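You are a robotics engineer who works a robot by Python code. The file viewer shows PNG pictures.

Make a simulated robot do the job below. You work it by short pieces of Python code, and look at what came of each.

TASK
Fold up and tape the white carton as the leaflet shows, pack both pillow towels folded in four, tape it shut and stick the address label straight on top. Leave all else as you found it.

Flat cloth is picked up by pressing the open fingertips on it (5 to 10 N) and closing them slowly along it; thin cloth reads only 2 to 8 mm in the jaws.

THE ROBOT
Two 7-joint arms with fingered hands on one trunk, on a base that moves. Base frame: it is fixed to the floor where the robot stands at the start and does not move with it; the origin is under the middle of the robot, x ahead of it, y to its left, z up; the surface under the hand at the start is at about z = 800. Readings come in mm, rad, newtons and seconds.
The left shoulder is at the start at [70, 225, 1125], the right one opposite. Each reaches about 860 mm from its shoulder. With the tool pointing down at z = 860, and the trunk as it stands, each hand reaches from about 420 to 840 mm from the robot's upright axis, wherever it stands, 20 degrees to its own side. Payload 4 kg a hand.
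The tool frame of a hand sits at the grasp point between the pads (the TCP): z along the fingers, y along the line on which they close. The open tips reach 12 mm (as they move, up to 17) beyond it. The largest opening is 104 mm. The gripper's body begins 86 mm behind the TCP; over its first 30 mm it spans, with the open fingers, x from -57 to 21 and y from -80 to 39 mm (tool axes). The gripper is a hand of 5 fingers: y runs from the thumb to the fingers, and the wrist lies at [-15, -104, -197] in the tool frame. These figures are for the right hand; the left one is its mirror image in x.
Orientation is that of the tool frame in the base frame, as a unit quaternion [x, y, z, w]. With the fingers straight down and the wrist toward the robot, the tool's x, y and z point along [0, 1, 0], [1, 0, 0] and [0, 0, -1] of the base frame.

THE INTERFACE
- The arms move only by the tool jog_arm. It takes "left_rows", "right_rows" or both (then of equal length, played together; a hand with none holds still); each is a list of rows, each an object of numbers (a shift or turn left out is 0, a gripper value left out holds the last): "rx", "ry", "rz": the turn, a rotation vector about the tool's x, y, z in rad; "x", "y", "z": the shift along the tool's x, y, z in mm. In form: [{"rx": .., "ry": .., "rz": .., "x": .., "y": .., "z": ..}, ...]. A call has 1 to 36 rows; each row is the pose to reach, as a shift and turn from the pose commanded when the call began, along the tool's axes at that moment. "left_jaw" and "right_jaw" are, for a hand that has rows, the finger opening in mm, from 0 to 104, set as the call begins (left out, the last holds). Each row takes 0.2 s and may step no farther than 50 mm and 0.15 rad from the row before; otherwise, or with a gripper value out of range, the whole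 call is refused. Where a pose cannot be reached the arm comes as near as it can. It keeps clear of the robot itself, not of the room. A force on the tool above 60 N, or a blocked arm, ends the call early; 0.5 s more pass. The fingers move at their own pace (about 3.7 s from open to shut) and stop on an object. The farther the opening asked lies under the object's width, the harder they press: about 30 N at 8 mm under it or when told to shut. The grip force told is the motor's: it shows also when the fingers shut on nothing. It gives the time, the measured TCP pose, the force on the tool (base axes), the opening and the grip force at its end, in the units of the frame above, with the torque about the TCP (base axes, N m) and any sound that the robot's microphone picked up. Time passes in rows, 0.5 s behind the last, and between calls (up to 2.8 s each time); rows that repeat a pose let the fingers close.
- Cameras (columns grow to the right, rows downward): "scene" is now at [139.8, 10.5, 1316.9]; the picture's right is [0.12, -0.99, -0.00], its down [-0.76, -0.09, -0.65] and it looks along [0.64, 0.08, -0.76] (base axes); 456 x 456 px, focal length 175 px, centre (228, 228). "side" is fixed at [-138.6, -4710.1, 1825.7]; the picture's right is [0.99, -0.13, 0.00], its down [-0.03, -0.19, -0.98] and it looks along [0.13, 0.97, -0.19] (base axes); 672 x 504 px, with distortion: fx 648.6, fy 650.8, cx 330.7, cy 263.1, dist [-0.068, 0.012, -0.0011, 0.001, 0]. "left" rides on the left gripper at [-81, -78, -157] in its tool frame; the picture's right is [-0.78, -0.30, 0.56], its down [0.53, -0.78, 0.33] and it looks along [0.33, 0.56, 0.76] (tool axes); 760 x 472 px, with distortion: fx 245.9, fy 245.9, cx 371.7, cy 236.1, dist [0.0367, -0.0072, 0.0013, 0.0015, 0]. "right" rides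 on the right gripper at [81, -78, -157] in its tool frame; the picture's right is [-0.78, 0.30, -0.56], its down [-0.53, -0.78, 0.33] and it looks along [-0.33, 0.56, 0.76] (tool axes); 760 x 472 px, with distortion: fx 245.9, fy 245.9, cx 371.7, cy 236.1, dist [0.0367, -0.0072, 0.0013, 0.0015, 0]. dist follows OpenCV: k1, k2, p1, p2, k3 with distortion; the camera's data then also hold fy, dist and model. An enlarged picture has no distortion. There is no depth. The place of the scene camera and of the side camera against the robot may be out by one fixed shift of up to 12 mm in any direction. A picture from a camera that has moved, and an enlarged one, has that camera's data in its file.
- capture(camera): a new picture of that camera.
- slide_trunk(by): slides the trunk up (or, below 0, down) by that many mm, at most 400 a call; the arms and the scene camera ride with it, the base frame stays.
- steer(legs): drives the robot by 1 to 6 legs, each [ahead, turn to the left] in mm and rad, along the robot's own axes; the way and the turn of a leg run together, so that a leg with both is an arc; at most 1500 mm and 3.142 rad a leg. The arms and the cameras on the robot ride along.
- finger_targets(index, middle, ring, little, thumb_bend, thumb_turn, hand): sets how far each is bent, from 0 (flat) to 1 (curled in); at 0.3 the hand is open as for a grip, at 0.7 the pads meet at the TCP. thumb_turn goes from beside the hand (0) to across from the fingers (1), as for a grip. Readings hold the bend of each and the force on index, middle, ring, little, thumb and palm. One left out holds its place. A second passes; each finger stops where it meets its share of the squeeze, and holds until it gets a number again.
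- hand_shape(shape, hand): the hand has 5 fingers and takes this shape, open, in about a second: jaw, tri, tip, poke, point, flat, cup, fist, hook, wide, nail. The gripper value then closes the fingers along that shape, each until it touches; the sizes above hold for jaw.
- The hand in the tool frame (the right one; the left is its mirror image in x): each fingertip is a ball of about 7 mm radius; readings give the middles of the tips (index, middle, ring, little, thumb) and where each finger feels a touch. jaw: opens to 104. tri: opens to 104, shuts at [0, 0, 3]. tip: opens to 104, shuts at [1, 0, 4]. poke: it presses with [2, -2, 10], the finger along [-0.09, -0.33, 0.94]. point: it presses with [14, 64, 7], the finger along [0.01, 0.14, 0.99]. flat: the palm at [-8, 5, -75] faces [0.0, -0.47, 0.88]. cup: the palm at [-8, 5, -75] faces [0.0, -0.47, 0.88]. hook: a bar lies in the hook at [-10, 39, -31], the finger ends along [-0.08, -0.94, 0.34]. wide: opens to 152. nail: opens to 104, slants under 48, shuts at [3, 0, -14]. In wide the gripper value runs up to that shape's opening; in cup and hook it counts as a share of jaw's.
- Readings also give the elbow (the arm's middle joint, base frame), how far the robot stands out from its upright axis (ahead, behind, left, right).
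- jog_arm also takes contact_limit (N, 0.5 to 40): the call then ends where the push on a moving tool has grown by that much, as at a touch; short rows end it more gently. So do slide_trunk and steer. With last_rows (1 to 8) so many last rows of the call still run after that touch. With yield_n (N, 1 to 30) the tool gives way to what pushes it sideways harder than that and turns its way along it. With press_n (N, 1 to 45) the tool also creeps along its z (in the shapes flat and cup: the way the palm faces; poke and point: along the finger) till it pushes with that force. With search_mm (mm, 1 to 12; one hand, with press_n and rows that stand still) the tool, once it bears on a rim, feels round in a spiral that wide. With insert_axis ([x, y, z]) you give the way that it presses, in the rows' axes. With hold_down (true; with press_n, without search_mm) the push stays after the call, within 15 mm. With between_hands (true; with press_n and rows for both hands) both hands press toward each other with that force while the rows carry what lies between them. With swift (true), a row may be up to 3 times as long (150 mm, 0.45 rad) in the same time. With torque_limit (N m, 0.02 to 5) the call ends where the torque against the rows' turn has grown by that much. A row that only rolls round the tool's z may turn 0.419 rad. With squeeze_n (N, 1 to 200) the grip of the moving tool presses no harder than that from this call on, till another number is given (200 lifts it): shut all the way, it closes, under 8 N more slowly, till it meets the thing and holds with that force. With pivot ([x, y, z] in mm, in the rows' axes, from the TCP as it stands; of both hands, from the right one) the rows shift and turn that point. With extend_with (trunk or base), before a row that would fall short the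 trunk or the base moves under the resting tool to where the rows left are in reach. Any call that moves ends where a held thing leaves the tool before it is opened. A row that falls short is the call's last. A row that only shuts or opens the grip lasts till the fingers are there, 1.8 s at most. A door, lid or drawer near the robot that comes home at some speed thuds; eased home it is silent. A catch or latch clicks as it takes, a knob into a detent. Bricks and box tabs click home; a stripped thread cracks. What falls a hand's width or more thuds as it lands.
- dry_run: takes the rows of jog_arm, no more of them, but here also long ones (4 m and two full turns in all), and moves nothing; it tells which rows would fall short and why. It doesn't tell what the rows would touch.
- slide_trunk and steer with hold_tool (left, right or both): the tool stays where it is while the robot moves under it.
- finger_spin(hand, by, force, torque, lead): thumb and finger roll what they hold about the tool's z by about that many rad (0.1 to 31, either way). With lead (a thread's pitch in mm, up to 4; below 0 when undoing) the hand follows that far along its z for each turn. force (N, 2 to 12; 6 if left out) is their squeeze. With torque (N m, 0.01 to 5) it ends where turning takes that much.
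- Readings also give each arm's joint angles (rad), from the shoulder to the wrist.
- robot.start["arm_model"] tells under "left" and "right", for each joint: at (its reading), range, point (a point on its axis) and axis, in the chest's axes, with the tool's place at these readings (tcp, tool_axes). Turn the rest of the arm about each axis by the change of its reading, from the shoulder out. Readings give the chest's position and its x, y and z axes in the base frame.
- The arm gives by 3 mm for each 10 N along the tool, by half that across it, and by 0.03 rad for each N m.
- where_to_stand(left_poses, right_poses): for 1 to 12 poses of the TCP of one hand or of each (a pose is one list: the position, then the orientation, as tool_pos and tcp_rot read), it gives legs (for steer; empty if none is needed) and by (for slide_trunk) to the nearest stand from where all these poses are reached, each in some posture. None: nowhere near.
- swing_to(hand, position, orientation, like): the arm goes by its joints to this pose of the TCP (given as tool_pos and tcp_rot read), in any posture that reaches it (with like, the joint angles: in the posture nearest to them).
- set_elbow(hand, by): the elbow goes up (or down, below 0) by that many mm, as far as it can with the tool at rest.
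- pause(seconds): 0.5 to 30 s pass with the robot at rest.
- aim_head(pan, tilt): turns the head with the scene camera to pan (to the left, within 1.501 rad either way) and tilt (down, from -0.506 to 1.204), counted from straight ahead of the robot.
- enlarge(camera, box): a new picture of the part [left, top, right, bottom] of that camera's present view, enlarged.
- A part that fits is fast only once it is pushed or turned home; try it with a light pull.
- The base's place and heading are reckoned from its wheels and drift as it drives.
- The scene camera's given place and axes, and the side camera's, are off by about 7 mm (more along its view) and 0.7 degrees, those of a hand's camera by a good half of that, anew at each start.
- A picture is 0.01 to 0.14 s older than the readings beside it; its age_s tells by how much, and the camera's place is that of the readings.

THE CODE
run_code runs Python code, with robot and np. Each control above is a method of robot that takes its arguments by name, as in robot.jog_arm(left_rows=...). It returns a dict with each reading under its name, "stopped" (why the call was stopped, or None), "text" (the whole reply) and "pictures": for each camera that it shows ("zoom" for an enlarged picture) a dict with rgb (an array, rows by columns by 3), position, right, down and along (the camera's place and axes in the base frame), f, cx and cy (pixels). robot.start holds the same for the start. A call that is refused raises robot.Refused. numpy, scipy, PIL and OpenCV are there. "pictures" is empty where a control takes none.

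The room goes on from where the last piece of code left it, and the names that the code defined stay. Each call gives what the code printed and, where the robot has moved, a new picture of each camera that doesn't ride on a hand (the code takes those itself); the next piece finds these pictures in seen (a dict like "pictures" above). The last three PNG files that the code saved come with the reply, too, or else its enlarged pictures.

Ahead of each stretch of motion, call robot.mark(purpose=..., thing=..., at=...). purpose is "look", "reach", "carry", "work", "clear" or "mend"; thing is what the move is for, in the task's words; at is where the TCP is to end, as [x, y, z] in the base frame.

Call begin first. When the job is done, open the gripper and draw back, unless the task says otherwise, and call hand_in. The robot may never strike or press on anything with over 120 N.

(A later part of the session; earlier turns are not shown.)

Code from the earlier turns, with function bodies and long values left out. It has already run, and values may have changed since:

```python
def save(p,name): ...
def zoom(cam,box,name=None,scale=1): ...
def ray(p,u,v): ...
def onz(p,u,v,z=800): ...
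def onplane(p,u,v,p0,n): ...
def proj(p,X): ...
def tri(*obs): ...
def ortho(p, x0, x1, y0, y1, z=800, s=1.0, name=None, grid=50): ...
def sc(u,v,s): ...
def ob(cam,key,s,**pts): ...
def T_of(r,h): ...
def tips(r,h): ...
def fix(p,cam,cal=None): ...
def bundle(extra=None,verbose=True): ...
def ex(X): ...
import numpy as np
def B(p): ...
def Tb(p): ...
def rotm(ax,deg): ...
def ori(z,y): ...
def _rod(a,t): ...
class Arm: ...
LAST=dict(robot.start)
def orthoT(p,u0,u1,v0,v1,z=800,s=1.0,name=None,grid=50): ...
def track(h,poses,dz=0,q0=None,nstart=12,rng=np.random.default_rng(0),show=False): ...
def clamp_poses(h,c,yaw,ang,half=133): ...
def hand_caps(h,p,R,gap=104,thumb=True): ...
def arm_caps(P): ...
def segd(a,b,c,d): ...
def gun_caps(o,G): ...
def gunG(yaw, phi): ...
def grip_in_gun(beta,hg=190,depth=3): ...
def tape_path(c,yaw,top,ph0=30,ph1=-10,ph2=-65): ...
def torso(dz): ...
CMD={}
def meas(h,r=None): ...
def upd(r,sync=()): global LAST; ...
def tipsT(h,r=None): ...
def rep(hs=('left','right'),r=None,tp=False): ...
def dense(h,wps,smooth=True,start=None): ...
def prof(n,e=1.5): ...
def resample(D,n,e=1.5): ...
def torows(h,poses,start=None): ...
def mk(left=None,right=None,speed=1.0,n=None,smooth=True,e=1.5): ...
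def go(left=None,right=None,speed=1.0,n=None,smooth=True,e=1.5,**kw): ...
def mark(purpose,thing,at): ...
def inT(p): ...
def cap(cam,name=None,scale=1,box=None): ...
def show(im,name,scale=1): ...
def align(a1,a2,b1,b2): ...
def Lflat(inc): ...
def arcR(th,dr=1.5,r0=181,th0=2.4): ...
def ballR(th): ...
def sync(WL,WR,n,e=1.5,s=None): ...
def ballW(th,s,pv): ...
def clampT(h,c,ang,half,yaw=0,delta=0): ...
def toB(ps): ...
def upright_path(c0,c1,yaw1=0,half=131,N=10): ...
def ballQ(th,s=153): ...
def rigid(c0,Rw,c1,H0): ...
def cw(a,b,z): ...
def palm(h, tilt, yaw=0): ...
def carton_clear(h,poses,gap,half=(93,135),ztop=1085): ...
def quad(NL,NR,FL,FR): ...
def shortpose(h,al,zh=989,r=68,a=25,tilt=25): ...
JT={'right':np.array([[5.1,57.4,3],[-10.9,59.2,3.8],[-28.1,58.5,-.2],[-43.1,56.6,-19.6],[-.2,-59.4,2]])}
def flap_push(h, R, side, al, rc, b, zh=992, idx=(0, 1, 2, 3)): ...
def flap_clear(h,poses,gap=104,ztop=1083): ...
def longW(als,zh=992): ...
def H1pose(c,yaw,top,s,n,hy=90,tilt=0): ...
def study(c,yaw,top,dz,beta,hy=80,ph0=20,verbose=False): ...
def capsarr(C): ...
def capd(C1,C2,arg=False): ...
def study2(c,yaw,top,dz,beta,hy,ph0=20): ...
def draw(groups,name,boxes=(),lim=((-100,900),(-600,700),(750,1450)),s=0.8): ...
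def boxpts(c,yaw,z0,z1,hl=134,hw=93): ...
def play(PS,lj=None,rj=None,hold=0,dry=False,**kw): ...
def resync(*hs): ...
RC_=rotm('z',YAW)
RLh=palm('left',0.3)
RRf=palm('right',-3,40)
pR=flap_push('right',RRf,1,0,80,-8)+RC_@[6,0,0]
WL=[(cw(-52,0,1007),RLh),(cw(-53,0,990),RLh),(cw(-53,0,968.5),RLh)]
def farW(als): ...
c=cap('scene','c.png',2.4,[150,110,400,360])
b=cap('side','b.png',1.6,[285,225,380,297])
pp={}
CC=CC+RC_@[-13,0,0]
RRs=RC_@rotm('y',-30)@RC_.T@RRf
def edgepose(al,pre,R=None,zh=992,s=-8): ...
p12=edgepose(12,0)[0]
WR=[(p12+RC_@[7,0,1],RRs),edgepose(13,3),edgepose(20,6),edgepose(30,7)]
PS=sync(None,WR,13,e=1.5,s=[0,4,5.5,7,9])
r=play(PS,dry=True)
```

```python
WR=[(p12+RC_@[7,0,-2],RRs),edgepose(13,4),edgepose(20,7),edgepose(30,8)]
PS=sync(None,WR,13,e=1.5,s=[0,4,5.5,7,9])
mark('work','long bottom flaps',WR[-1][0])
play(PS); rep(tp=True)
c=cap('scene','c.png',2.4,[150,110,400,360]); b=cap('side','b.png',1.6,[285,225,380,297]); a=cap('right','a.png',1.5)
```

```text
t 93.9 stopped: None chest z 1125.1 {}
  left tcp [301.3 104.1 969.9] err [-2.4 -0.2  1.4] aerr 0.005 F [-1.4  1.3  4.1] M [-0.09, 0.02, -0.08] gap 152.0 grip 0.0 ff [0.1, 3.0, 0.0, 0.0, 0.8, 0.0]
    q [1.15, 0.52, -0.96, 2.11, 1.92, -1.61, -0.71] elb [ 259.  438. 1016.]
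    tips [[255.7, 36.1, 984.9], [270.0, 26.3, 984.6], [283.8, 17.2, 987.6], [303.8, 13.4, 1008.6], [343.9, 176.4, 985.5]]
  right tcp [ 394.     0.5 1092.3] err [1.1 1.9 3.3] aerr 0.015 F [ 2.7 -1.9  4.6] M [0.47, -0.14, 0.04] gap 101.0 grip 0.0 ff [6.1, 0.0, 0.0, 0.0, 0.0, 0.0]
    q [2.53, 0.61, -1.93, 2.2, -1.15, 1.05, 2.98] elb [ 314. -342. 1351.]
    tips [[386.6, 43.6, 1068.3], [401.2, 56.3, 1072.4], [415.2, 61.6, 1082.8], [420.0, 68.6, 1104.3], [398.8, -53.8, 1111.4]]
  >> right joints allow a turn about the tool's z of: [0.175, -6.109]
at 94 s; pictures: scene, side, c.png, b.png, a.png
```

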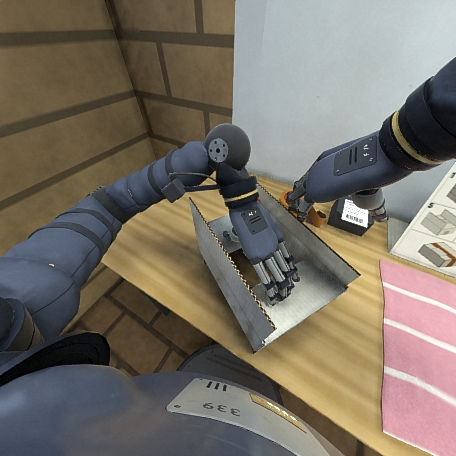

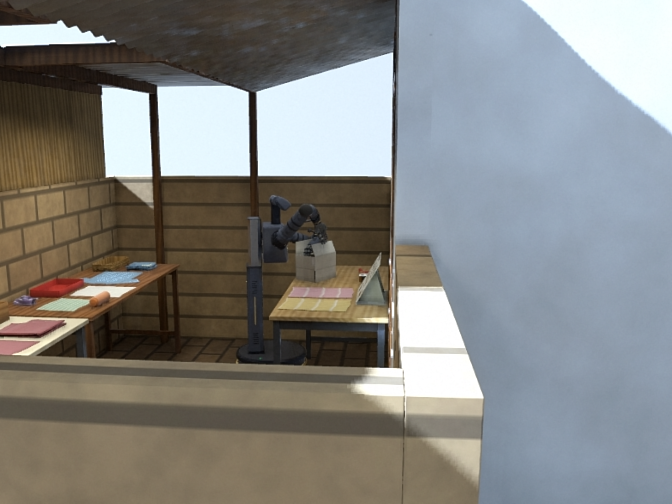

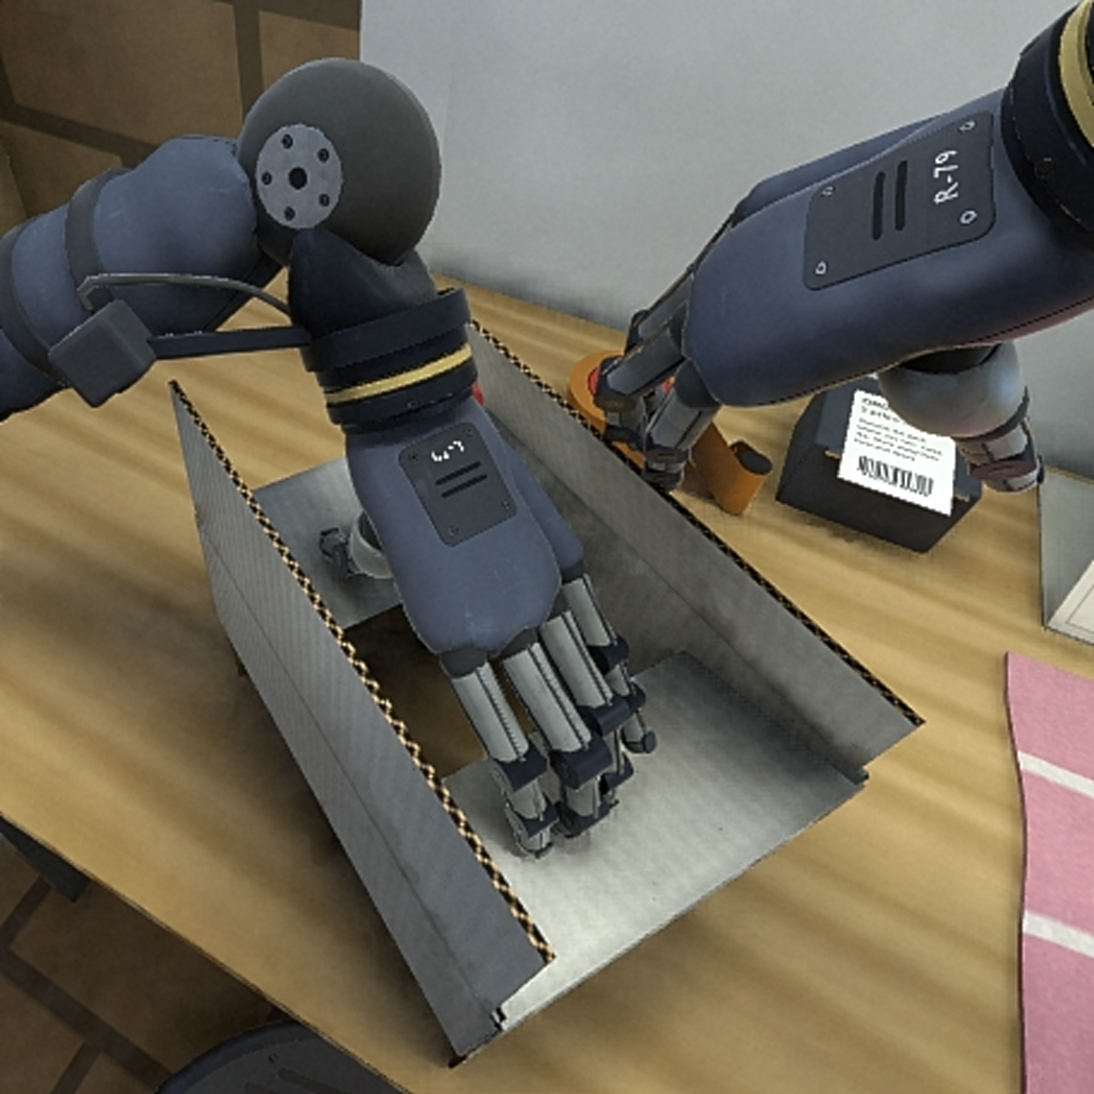

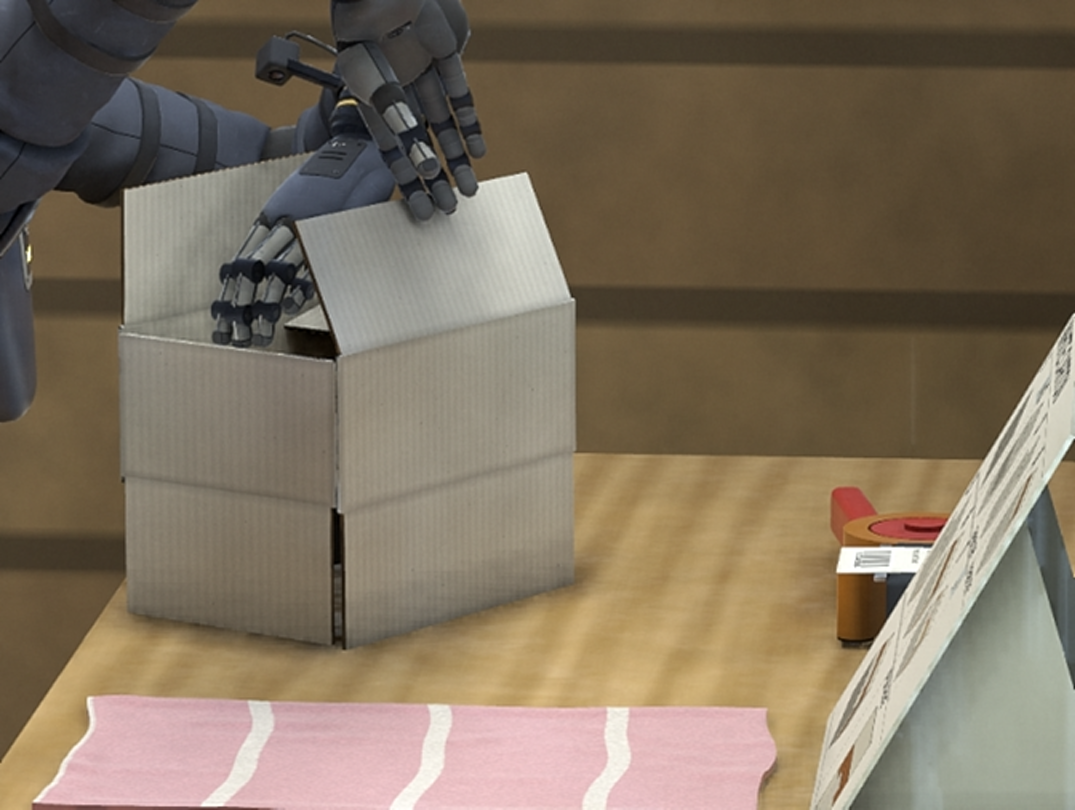

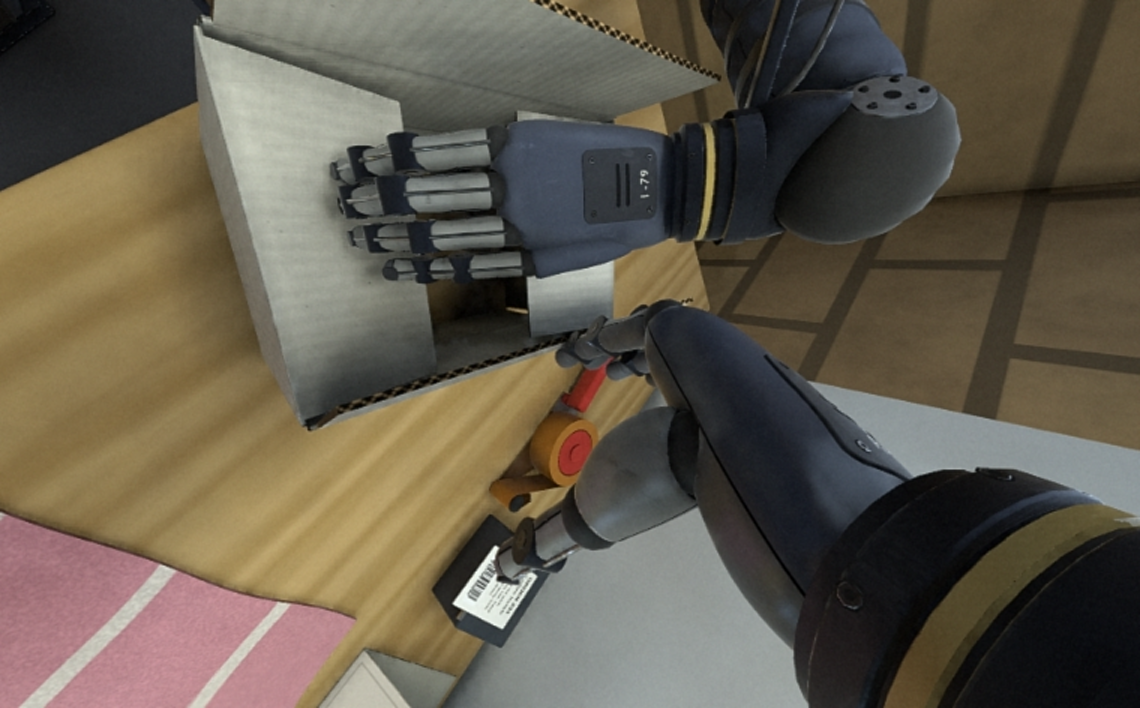

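```python
pp={}
for n,(u,v),(us,vs) in [('NR',(497,1019),(121,329)),('FR',(865,778),(338,356)),('tFR',(922,722),(296,222)),('tFL',(472,322),(527,173))]:
    pp[n],e=tri((c,u/2.4,v/2.4),(b,us/1.6,vs/1.6)); print(n,pp[n],e,RC_.T@(pp[n]-CC))
CC=CC+RC_@[-6,1,0]
print(RC_.T@(tipsT('right')[0]-CC),RC_.T@(CMD['right'][0]+CMD['right'][1]@JT['right'][0]-CC))
def RRx(roll,yaw): return RC_@rotm('y',-roll)@RC_.T@palm('right',-3,yaw)
WR=[edgepose(33,9,RRx(26,44)),edgepose(39,9,RRx(21,48)),edgepose(45,8,RRx(15,52))]
pl,Rl=CMD['left']
WL=[(pl+[0,0,-3],Rl),(pl+[0,0,-4],Rl),(pl+[0,0,-4],Rl)]
print([round(capd(hand_caps('left',*CMD['left']),hand_caps('right',*w))) for w in WR])
print([RC_.T@(p+R@JT['right'][0]-CC) for p,R in WR])
PS=sync(WL,WR,6,e=1.5)
r=play(PS,dry=True)
```

```text
NR [193.1  25.4 989.4] [0.3, 0.3] [ -97.9 -122.9  989.4]
FR [345.5 -74.  991.6] [0.7, 0.7] [  83.7 -135.1  991.6]
tFR [ 316.7  -52.4 1074.4] [0.4, 0.4] [  48.  -130.3 1074.4]
tFL [ 445.6  154.8 1072.8] [3.9, 3.9] [  59.   113.5 1072.8]
[  68.   -13.4 1068.3] [  63.3   -9.  1063.5]
[7, 0, -7]
[array([  53.1,   -8. , 1060.1]), array([  45.1,   -8. , 1054.8]), array([  37.8,   -8. , 1049.7])]
dry 6 rows: every row is in reach
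at 94 s; pictures: scene, side
```

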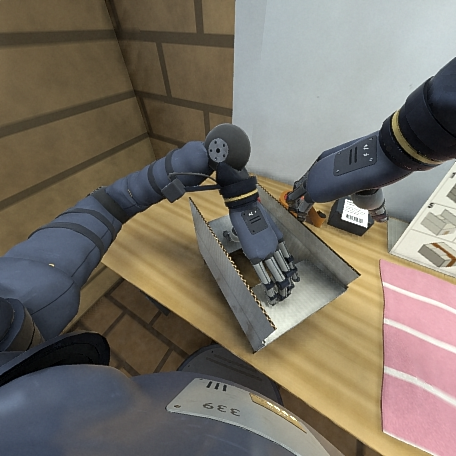

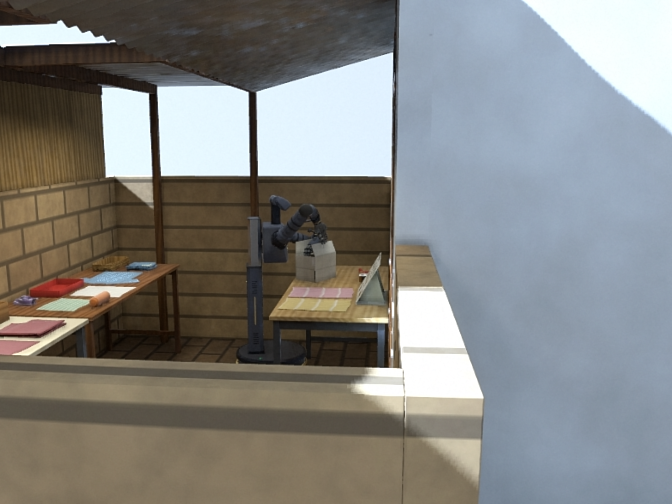

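```python
WR=[edgepose(32,9,RRx(20,42)),edgepose(38,9,RRx(11,43)),edgepose(44,8,RRx(4,44))]
piv=pl+Rl@np.array([5,0,-12.]); WL=[]
for ro,dz in [(3,-2),(6,-3),(8,-3)]:
    Q_=RC_@rotm('y',-ro)@RC_.T; WL.append((piv+Q_@(pl-piv)+[0,0,dz],Q_@Rl))
print([round(capd(hand_caps('left',*l),hand_caps('right',*w))) for l,w in zip(WL,WR)],flap_clear('left',WL))
PS=sync(WL,WR,7,e=1.5)
r=play(PS,dry=True)
if 'every row' in r['text']:
    mark('work','long bottom flaps',WR[-1][0])
    play(PS); rep(tp=True)
    c=cap('scene','c.png',2.4,[150,110,400,360]); b=cap('side','b.png',1.6,[285,225,380,297]); a=cap('right','a.png',1.5)
```

```text
[15, 13, 10] [25, 19, 15]
dry 7 rows: every row is in reach
t 95.9 stopped: None chest z 1125.2 {}
  left tcp [302.5 103.9 967.8] err [-2.7  0.4  2.9] aerr 0.007 F [-3.9 -0.   4.9] M [0.06, -0.15, 0.16] gap 151.9 grip 0.1 ff [0.0, 3.0, 0.0, 0.0, 4.5, 0.0]
    q [1.11, 0.57, -0.92, 2.2, 1.84, -1.55, -0.77] elb [ 244.  451. 1009.]
    tips [[255.2, 36.7, 981.4], [270.3, 26.9, 982.7], [282.7, 18.1, 988.6], [300.1, 15.7, 1011.9], [341.7, 178.0, 983.5]]
  right tcp [ 383.5   10.1 1062.1] err [0.6 1.3 2.3] aerr 0.014 F [ 5.2 -3.5  3.7] M [0.66, -0.0, -0.03] gap 101.3 grip 0.2 ff [5.6, 0.0, 0.1, 0.0, 0.1, 0.1]
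    q [2.25, 0.77, -1.87, 2.1, -0.88, 0.98, 2.7] elb [ 354. -377. 1278.]
    tips [[367.4, 55.6, 1052.5], [380.8, 69.0, 1053.2], [397.7, 73.7, 1058.3], [410.4, 77.2, 1077.3], [396.8, -46.1, 1066.0]]
  >> left joints allow a turn about the tool's z of: [0.873, -0.873]
  >> right joints allow a turn about the tool's z of: [0.524, -5.934]
at 96 s; pictures: scene, side, c.png, b.png, a.png
```

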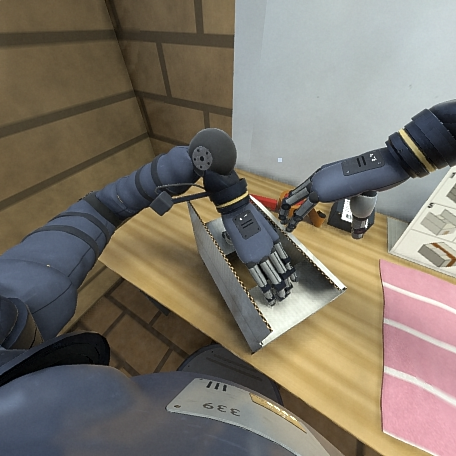

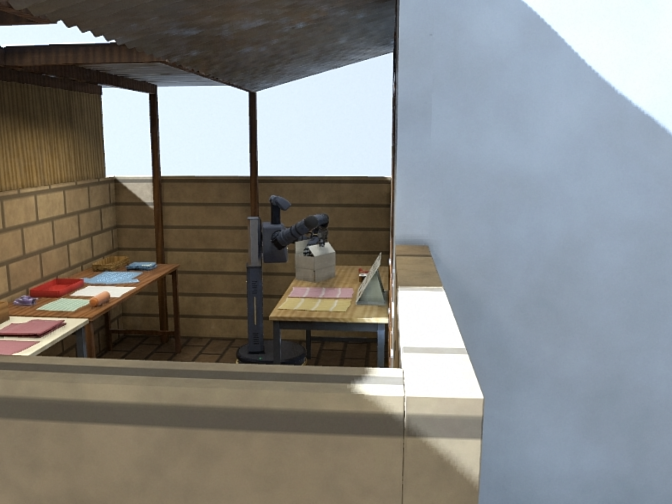

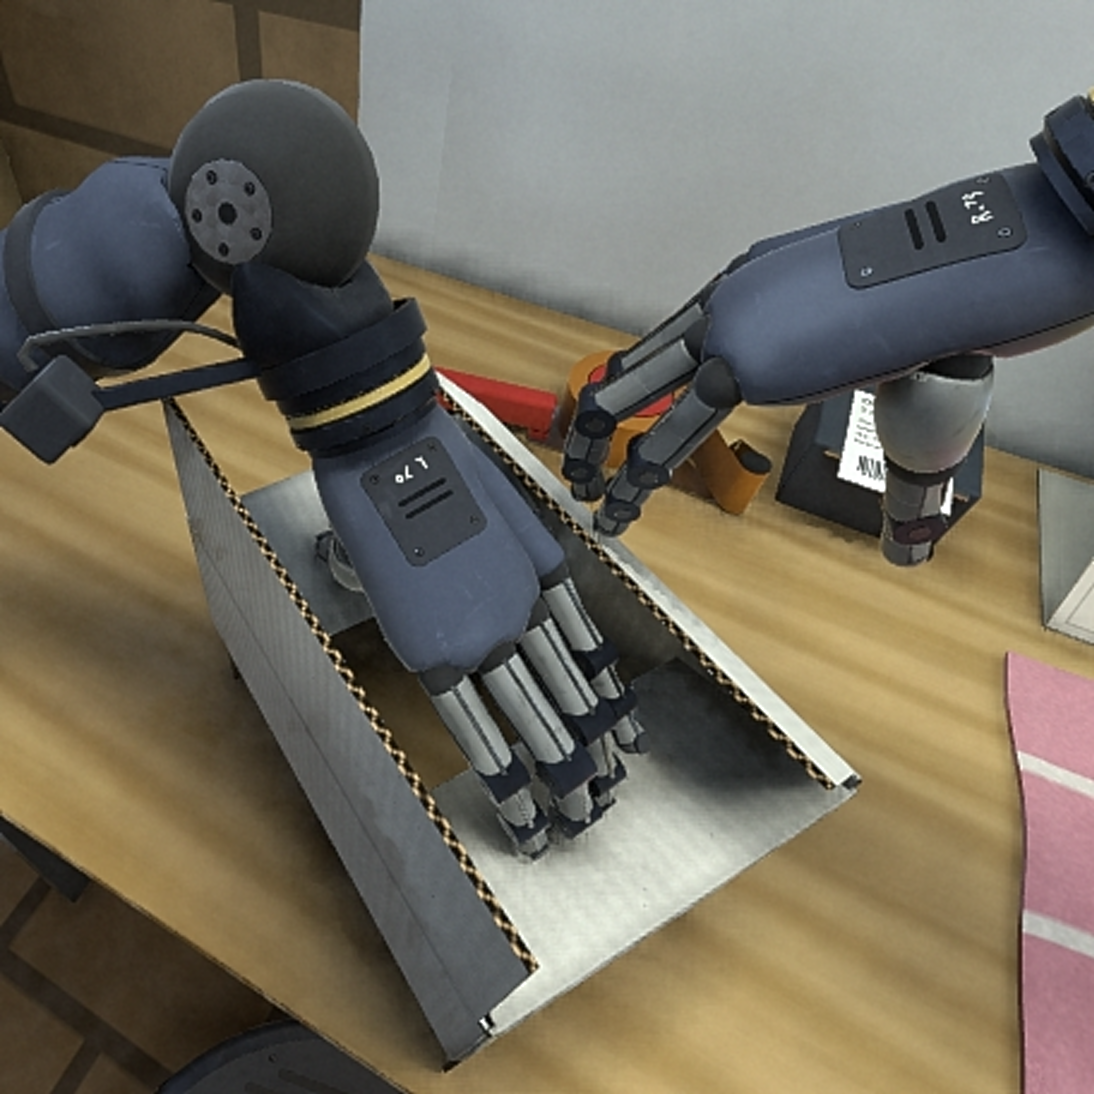

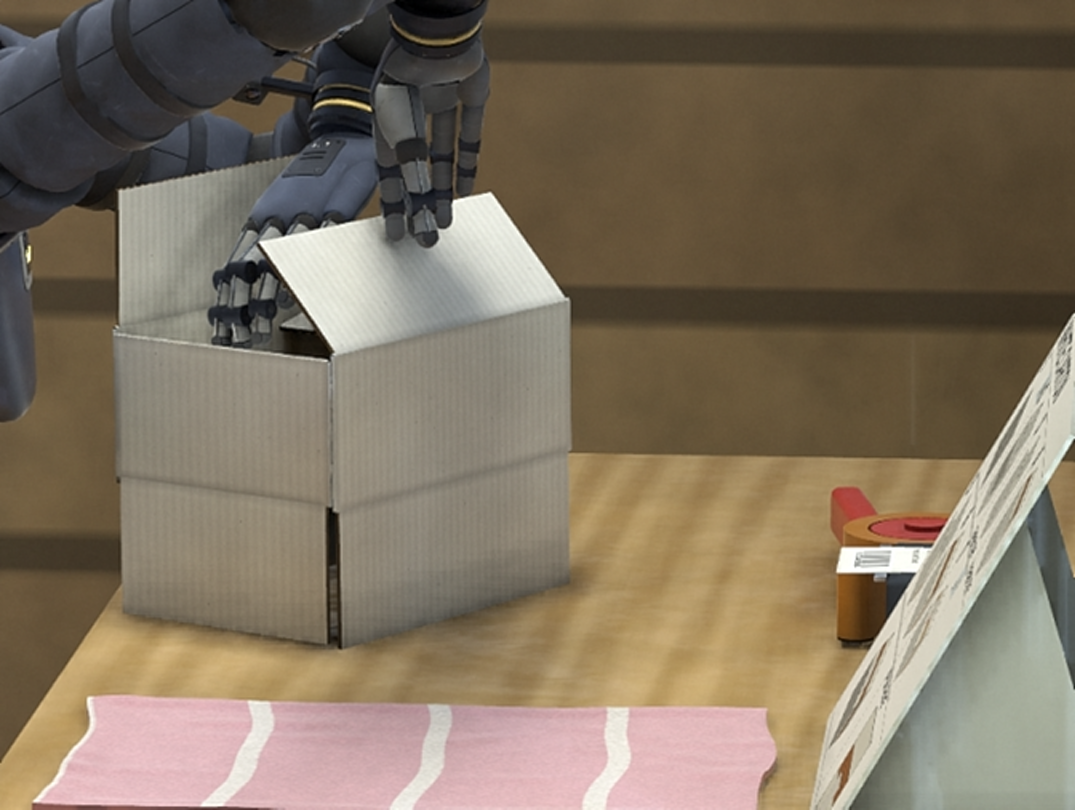

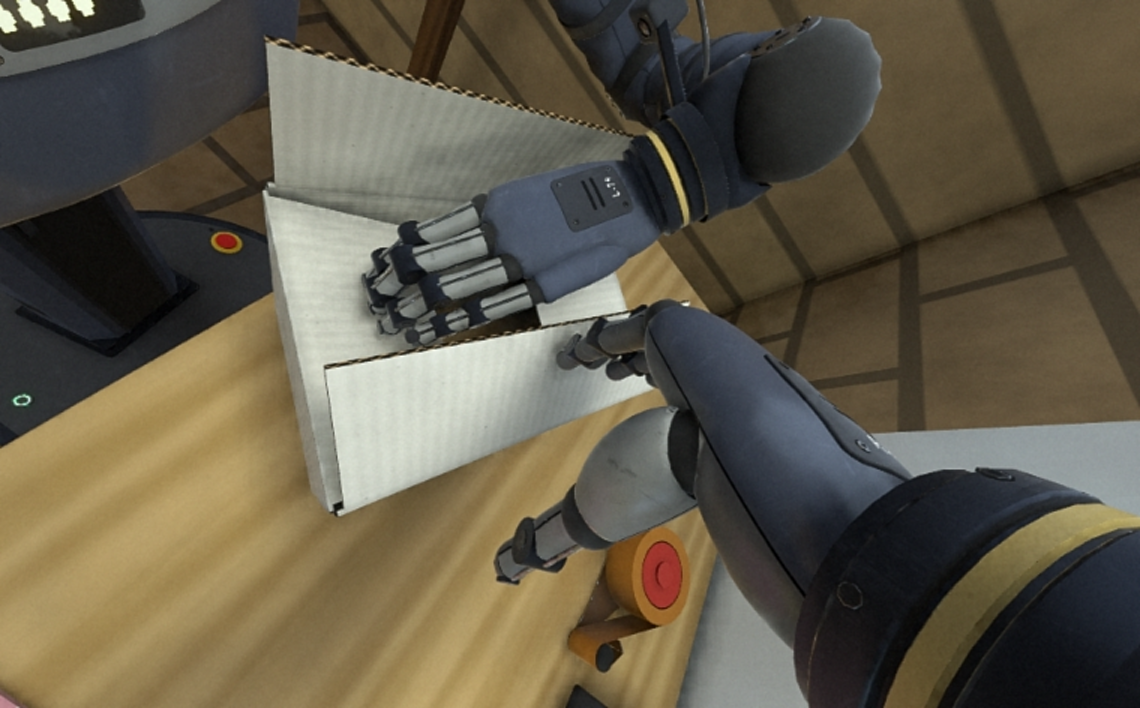

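```python
pp={}
for n,(u,v),(us,vs) in [('NR',(486,1026),(117,328)),('FR',(857,784),(333,355)),('tFR',(832,787),(259,240)),('tFL',(437,380),(492,193))]:
    pp[n],e=tri((c,u/2.4,v/2.4),(b,us/1.6,vs/1.6)); print(n,pp[n],e,RC_.T@(pp[n]-CC))
print(RC_.T@(onz(c,165/2.4,400/2.4,1083)-CC))
CC=CC+RC_@[-3,1,0]
RLn=palm('left',-3); RRf=palm('right',-3,44)
pLn=flap_push('left',RLn,-1,0,78,15)+RC_@[-10,0,0]; ln=RC_.T@(pLn-CC); print(ln)
pR=flap_push('right',RRf,1,20,76,-12)
WL=[(cw(-38,0,1000),CMD['left'][1]),(cw(-42,5,1060),RLn),(cw(-55,15,1106),RLn),(cw(ln[0]+5,ln[1]-10,1106),RLn),(pLn,RLn)]
WR=[(flap_push('right',RRf,1,28,76,-12),RRf),(pR,RRf),(pR,RRf),(pR,RRf),(pR,RRf)]
PS=sync(WL,WR,14,e=1.5,s=[0,1.6,3,4.3,6.5,8])
print(flap_clear('left',PS['left']),[round(capd(hand_caps('left',*l),hand_caps('right',*w))) for l,w in zip(PS['left'],PS['right'])])
r=play(PS,dry=True)
```

```text
NR [189.7  27.7 989.5] [0.1, 0.1] [ -96.  -123.5  989.5]
FR [341.6 -71.8 991.6] [1.1, 1.1] [  85.3 -136.   991.6]
tFR [ 290.6  -36.5 1059.5] [0.7, 0.7] [  23.4 -130.2 1059.5]
tFL [ 419.9  159.1 1056.2] [6.7, 6.7] [  40.5  103.7 1056.2]
[ -93.4  118.8 1083. ]
[-154.1   72.5 1053.4]
[17, 17, 17, 22, 30, 28, 26, 17, 10, 15, 27, 20, 7, 7] [15, 28, 38, 41, 46, 54, 66, 77, 104, 136, 154, 156, 157, 158]
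dry 14 rows: every row is in reach
at 96 s; pictures: scene, side
```

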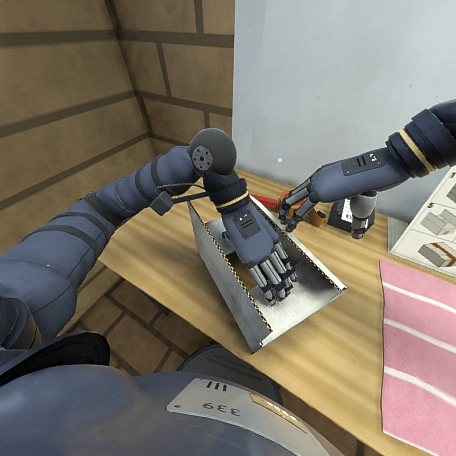

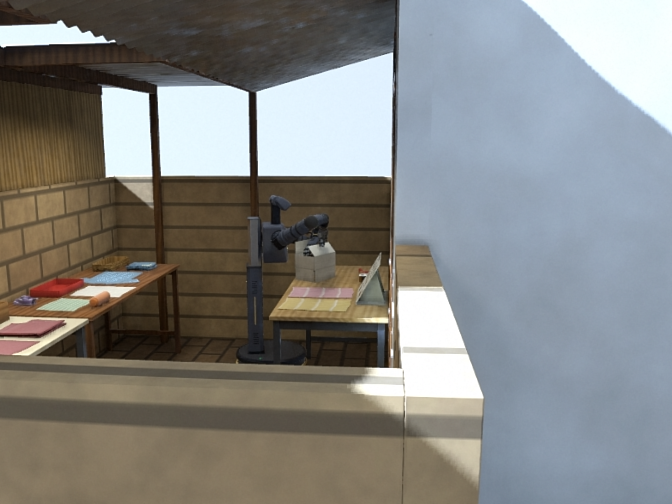

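```python
mark('reach','long bottom flaps',pLn)
play(PS,lj=104); rep(tp=True); print(LAST['left_fingertips'])
c=cap('scene','c.png',2.4,[150,110,400,360]); b=cap('side','b.png',1.6,[285,225,380,297]); a=cap('right','a.png',1.5)
```

```text
t 99.2 stopped: None chest z 1125.2 {}
  left tcp [ 231.6  229.5 1054. ] err [-1.3 -0.1  0.6] aerr 0.006 F [-4.1 -0.6  1.2] M [0.1, -0.51, 0.22] gap 103.4 grip 0.0 ff [0.1, 0.0, 0.0, 0.6, 0.0, 0.1]
    q [1.21, 0.87, -0.61, 2.27, 2.32, -1.82, -0.7] elb [ 180.  518. 1061.]
    tips [[199.9, 185.3, 1046.8], [212.2, 172.4, 1046.8], [225.8, 164.4, 1050.0], [240.6, 158.2, 1069.7], [260.9, 281.9, 1054.8]]
  right tcp [ 409.7   -8.3 1074.2] err [-0.4  1.8  1. ] aerr 0.007 F [ 0.5 -1.6  1.3] M [0.36, 0.2, 0.13] gap 101.8 grip 0.0 ff [0.1, 0.0, 0.0, 0.0, 0.0, 0.0]
    q [2.21, 0.83, -1.86, 2.0, -0.79, 1.07, 2.55] elb [ 352. -391. 1262.]
    tips [[389.4, 47.1, 1068.8], [406.0, 50.9, 1067.6], [423.1, 55.6, 1071.9], [436.9, 58.5, 1090.2], [423.7, -64.4, 1075.3]]
  >> left joints allow a turn about the tool's z of: [2.443, -0.873]
  >> right joints allow a turn about the tool's z of: [0.349, -5.76]
[[-5.7, 54.3, 4.2], [11.4, 59.5, 3.9], [27.2, 59.5, 0.7], [43.0, 56.5, -18.9], [-0.4, -60.0, 2.5]]
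at 99 s; pictures: scene, side, c.png, b.png, a.png
```

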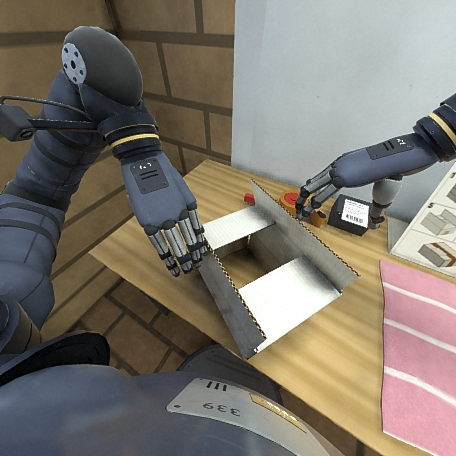

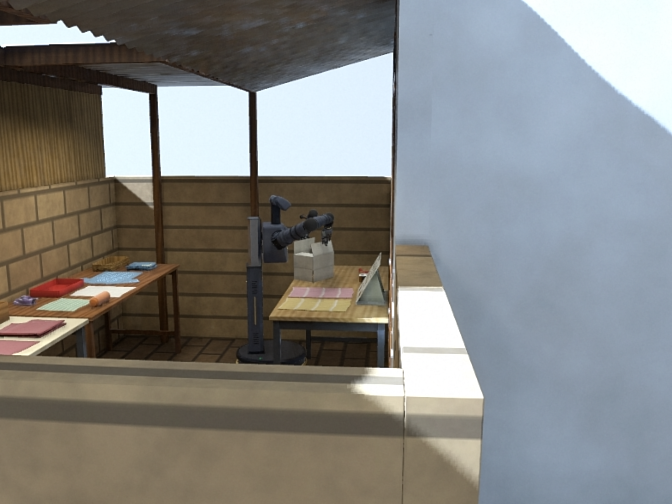

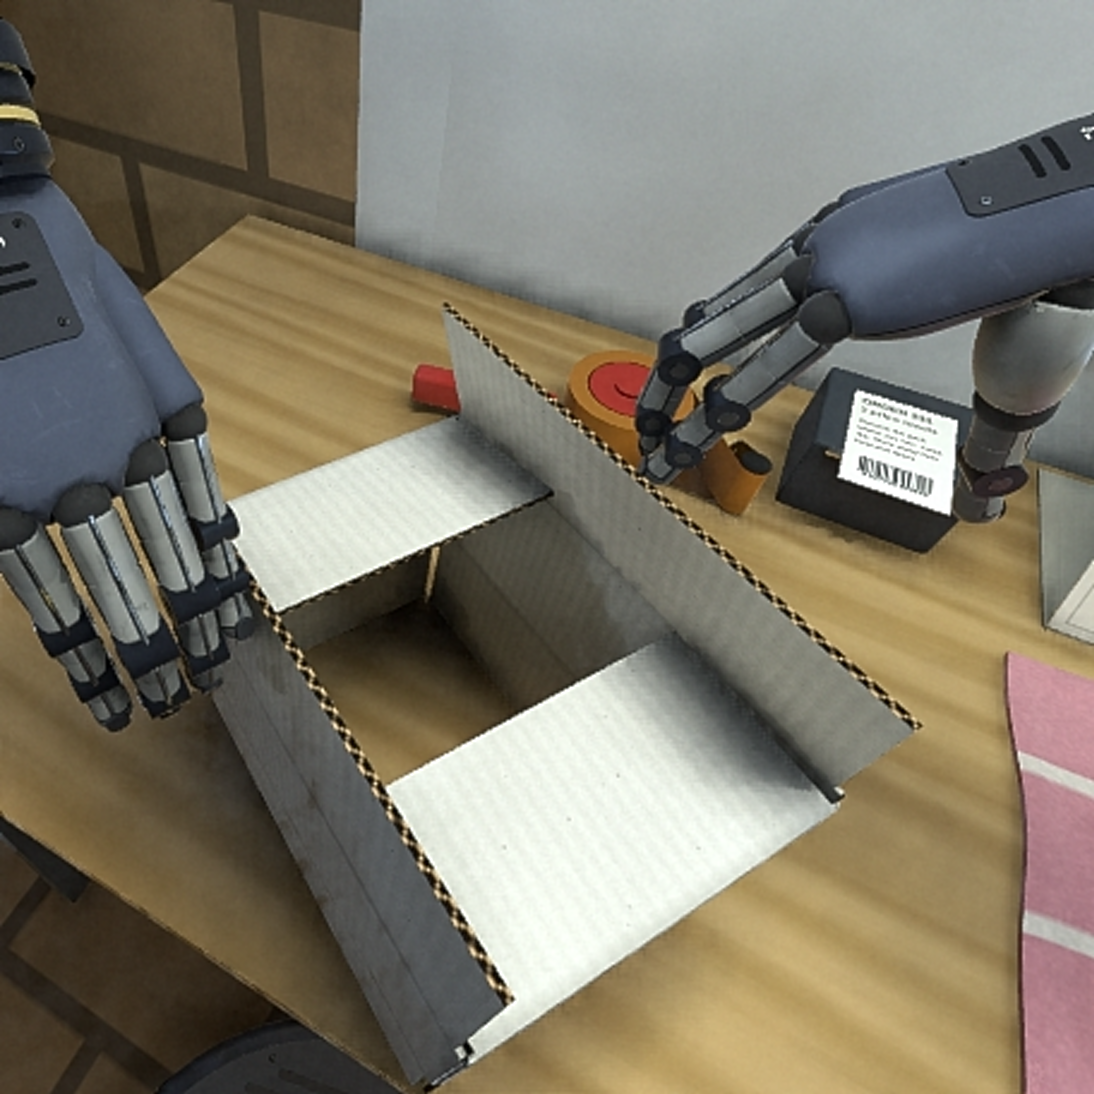

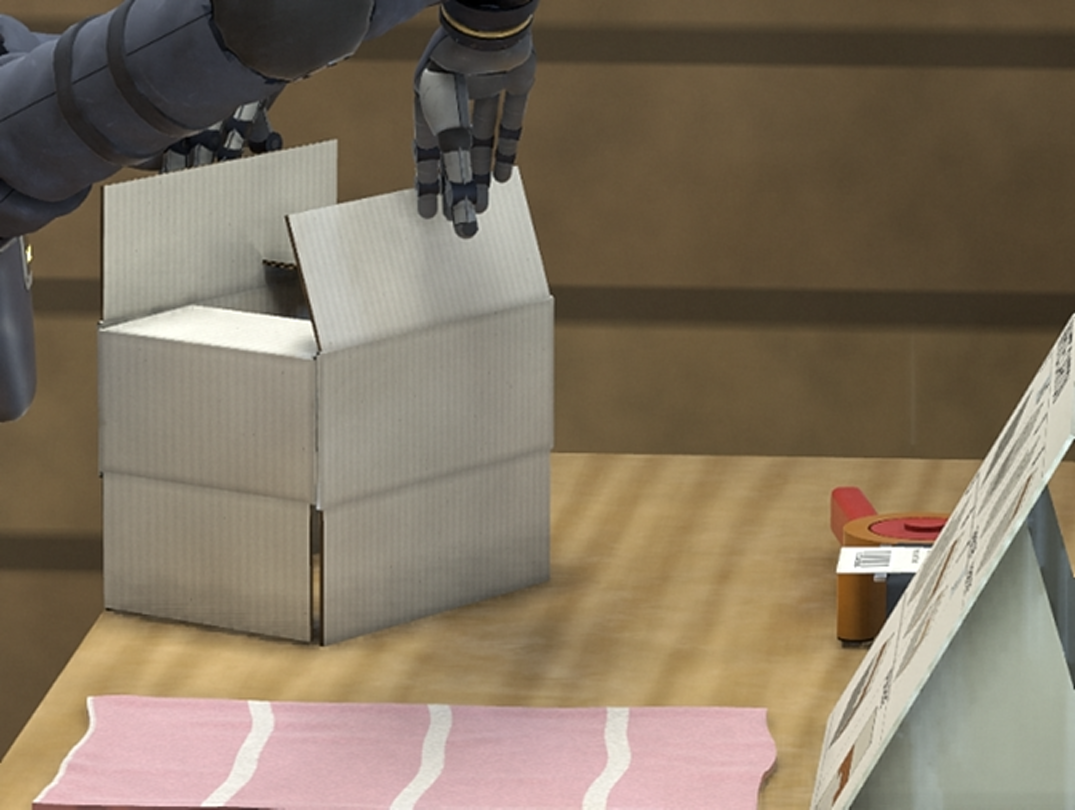

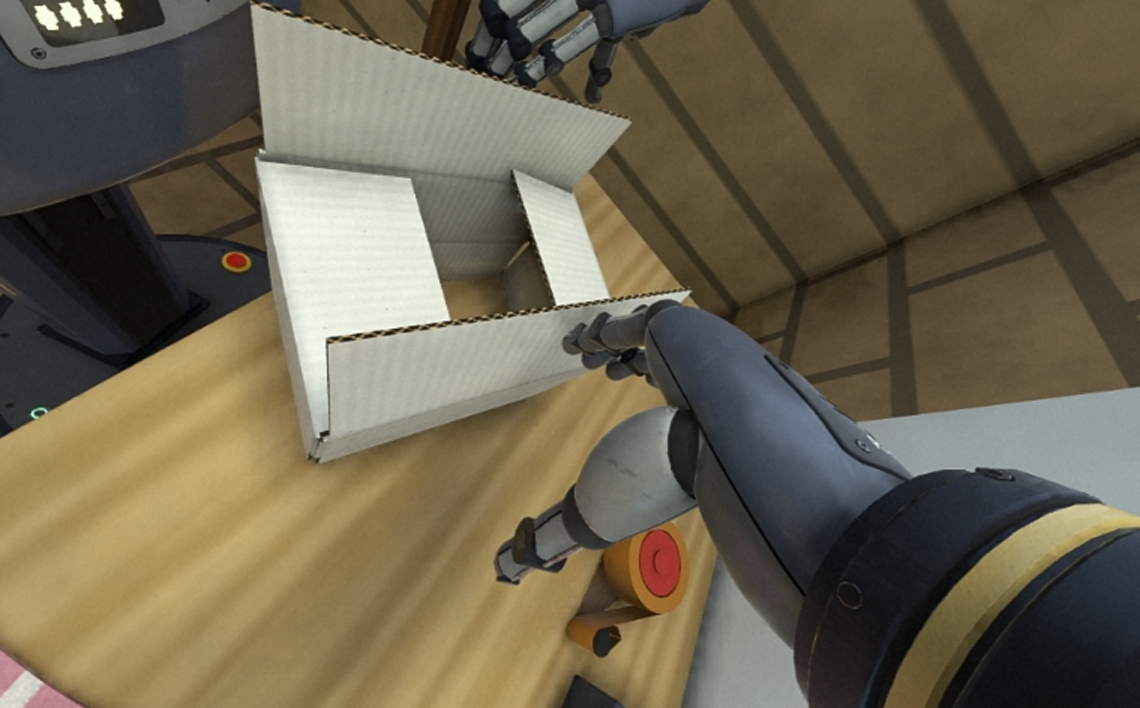

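```python
pp={}
for n,(u,v),(us,vs) in [('NR',(463,1050),(101,325)),('FR',(840,794),(317,354)),('tFR',(920,724),(287,215)),('tFL',(446,304),(518,167)),('tNR',(512,999),(103,186))]:
    pp[n],e=tri((c,u/2.4,v/2.4),(b,us/1.6,vs/1.6)); print(n,pp[n],e,RC_.T@(pp[n]-CC))
X,e=tri((a,631/1.5,119/1.5),(b,336/1.6,141/1.6)); print('tNL',X,e,RC_.T@(X-CC))
print([RC_.T@(t-CC) for t in tipsT('left')[[2,3]]],RC_.T@(tipsT('right')[0]-CC))
```

```text
NR [179.1  32.2 990.6] [0.5, 0.5] [-104.3 -125.9  990.6]
FR [332.  -65.8 991.8] [0.4, 0.4] [  77.  -136.5  991.8]
tFR [ 311.2  -49.7 1078.8] [0.4, 0.4] [  50.9 -132.6 1078.8]
tFL [ 440.5  167.9 1077.6] [0.4, 0.4] [  57.1  120.4 1077.6]
tNR [ 181.    33.3 1082.4] [0.3, 0.3] [-103.3 -123.9 1082.4]
tNL [ 304.5  266.1 1078.8] [3.4, 3.4] [-109.5  139.6 1078.8]
[array([-128.3,   12.3, 1050. ]), array([-112.5,   14.1, 1069.7])] [  71.7  -10.  1068.8]
at 99 s; pictures: none, as the robot has not moved
```

```python
CC=CC+RC_@[-12,-3,0]; YAW=-30.3; RC_=rotm('z',YAW)
RLn=palm('left',-3); RRf=palm('right',-3,44)
steps=[(25,0,16),(52,1,22),(66,8,36),(70,22,50),(70,38,62),(70,54,73),(70,70,82),(70,84,86)]
WL=[];WR=[]
for k,(tr,an,af) in enumerate(steps):
    f=k/7
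    WL.append((flap_push('left',RLn,-1,an,np.interp(an,[0,30,50,70,90],[78,76,65,64,57]),17-4*f)+RC_@[tr+1.5,0,-1],RLn))
    WR.append((flap_push('right',RRf,1,af,np.interp(af,[20,90],[76,70]),-10+4*f)+RC_@[tr-1,-1,-1.5],RRf))
print([round(capd(hand_caps('left',*l),hand_caps('right',*w))) for l,w in zip(WL,WR)])
PS=sync(WL,WR,20,e=1.5)
r=play(PS,dry=True)
if 'every row' in r['text']:
    mark('work','long bottom flaps',WL[-1][0])
    play({h:p[:11] for h,p in PS.items()}); rep(tp=True); REST={h:p[11:] for h,p in PS.items()}
    c=cap('scene','c.png',2.4,[150,110,400,360]); b=cap('side','b.png',1.6,[285,225,380,297]); a=cap('right','a.png',1.5)
```

```text
[151, 141, 115, 82, 48, 24, 7, -2]
dry 20 rows: every row is in reach
t 102.0 stopped: stopped in row 11 (right hand): the force on the tool passed its limit at 68 N (the readings are from after the stop); the commanded pose is now the measured one chest z 1125.8 {}
  left tcp [ 308.1  186.5 1050.6] err [-5.4  4.1 -0.6] aerr 0.134 F [-18.   13.6   0.3] M [-0.25, -0.72, -1.24] gap 103.4 grip 0.1 ff [0.0, 0.0, 0.1, 23.5, 0.0, 0.0]
    q [1.35, 0.68, -0.86, 2.03, 2.19, -1.79, -0.91] elb [ 239.  480. 1081.]
    tips [[270.9, 146.9, 1043.3], [281.3, 132.4, 1044.1], [292.3, 123.2, 1048.7], [300.7, 114.8, 1070.7], [344.3, 234.4, 1051.2]]
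  right tcp [ 452.1  -31.8 1067. ] err [13.9 -1.2 -0.6] aerr 0.141 F [ 18.3 -14.9   3.5] M [0.46, 0.32, -0.71] gap 95.2 grip 0.0 ff [21.6, 1.8, 0.0, 0.1, 0.1, 0.0]
    q [2.18, 0.94, -1.88, 1.96, -0.85, 1.02, 2.54] elb [ 340. -418. 1242.]
    tips [[442.0, 12.1, 1062.7], [454.4, 33.5, 1066.0], [472.7, 28.3, 1069.7], [487.5, 26.9, 1088.2], [459.5, -87.1, 1063.0]]
  >> left joints allow a turn about the tool's z of: [2.269, -1.571]
  >> right joints allow a turn about the tool's z of: [0.349, -5.76]
  >> stops so far: 1, the hardest at 68 N
  >> stopped in row 11 (right hand): the force on the tool passed its limit at 68 N (the readings are from after the stop); the commanded pose is now the measured one
at 102 s; hardest force stop 68 N; pictures: scene, side, c.png, b.png, a.png
```

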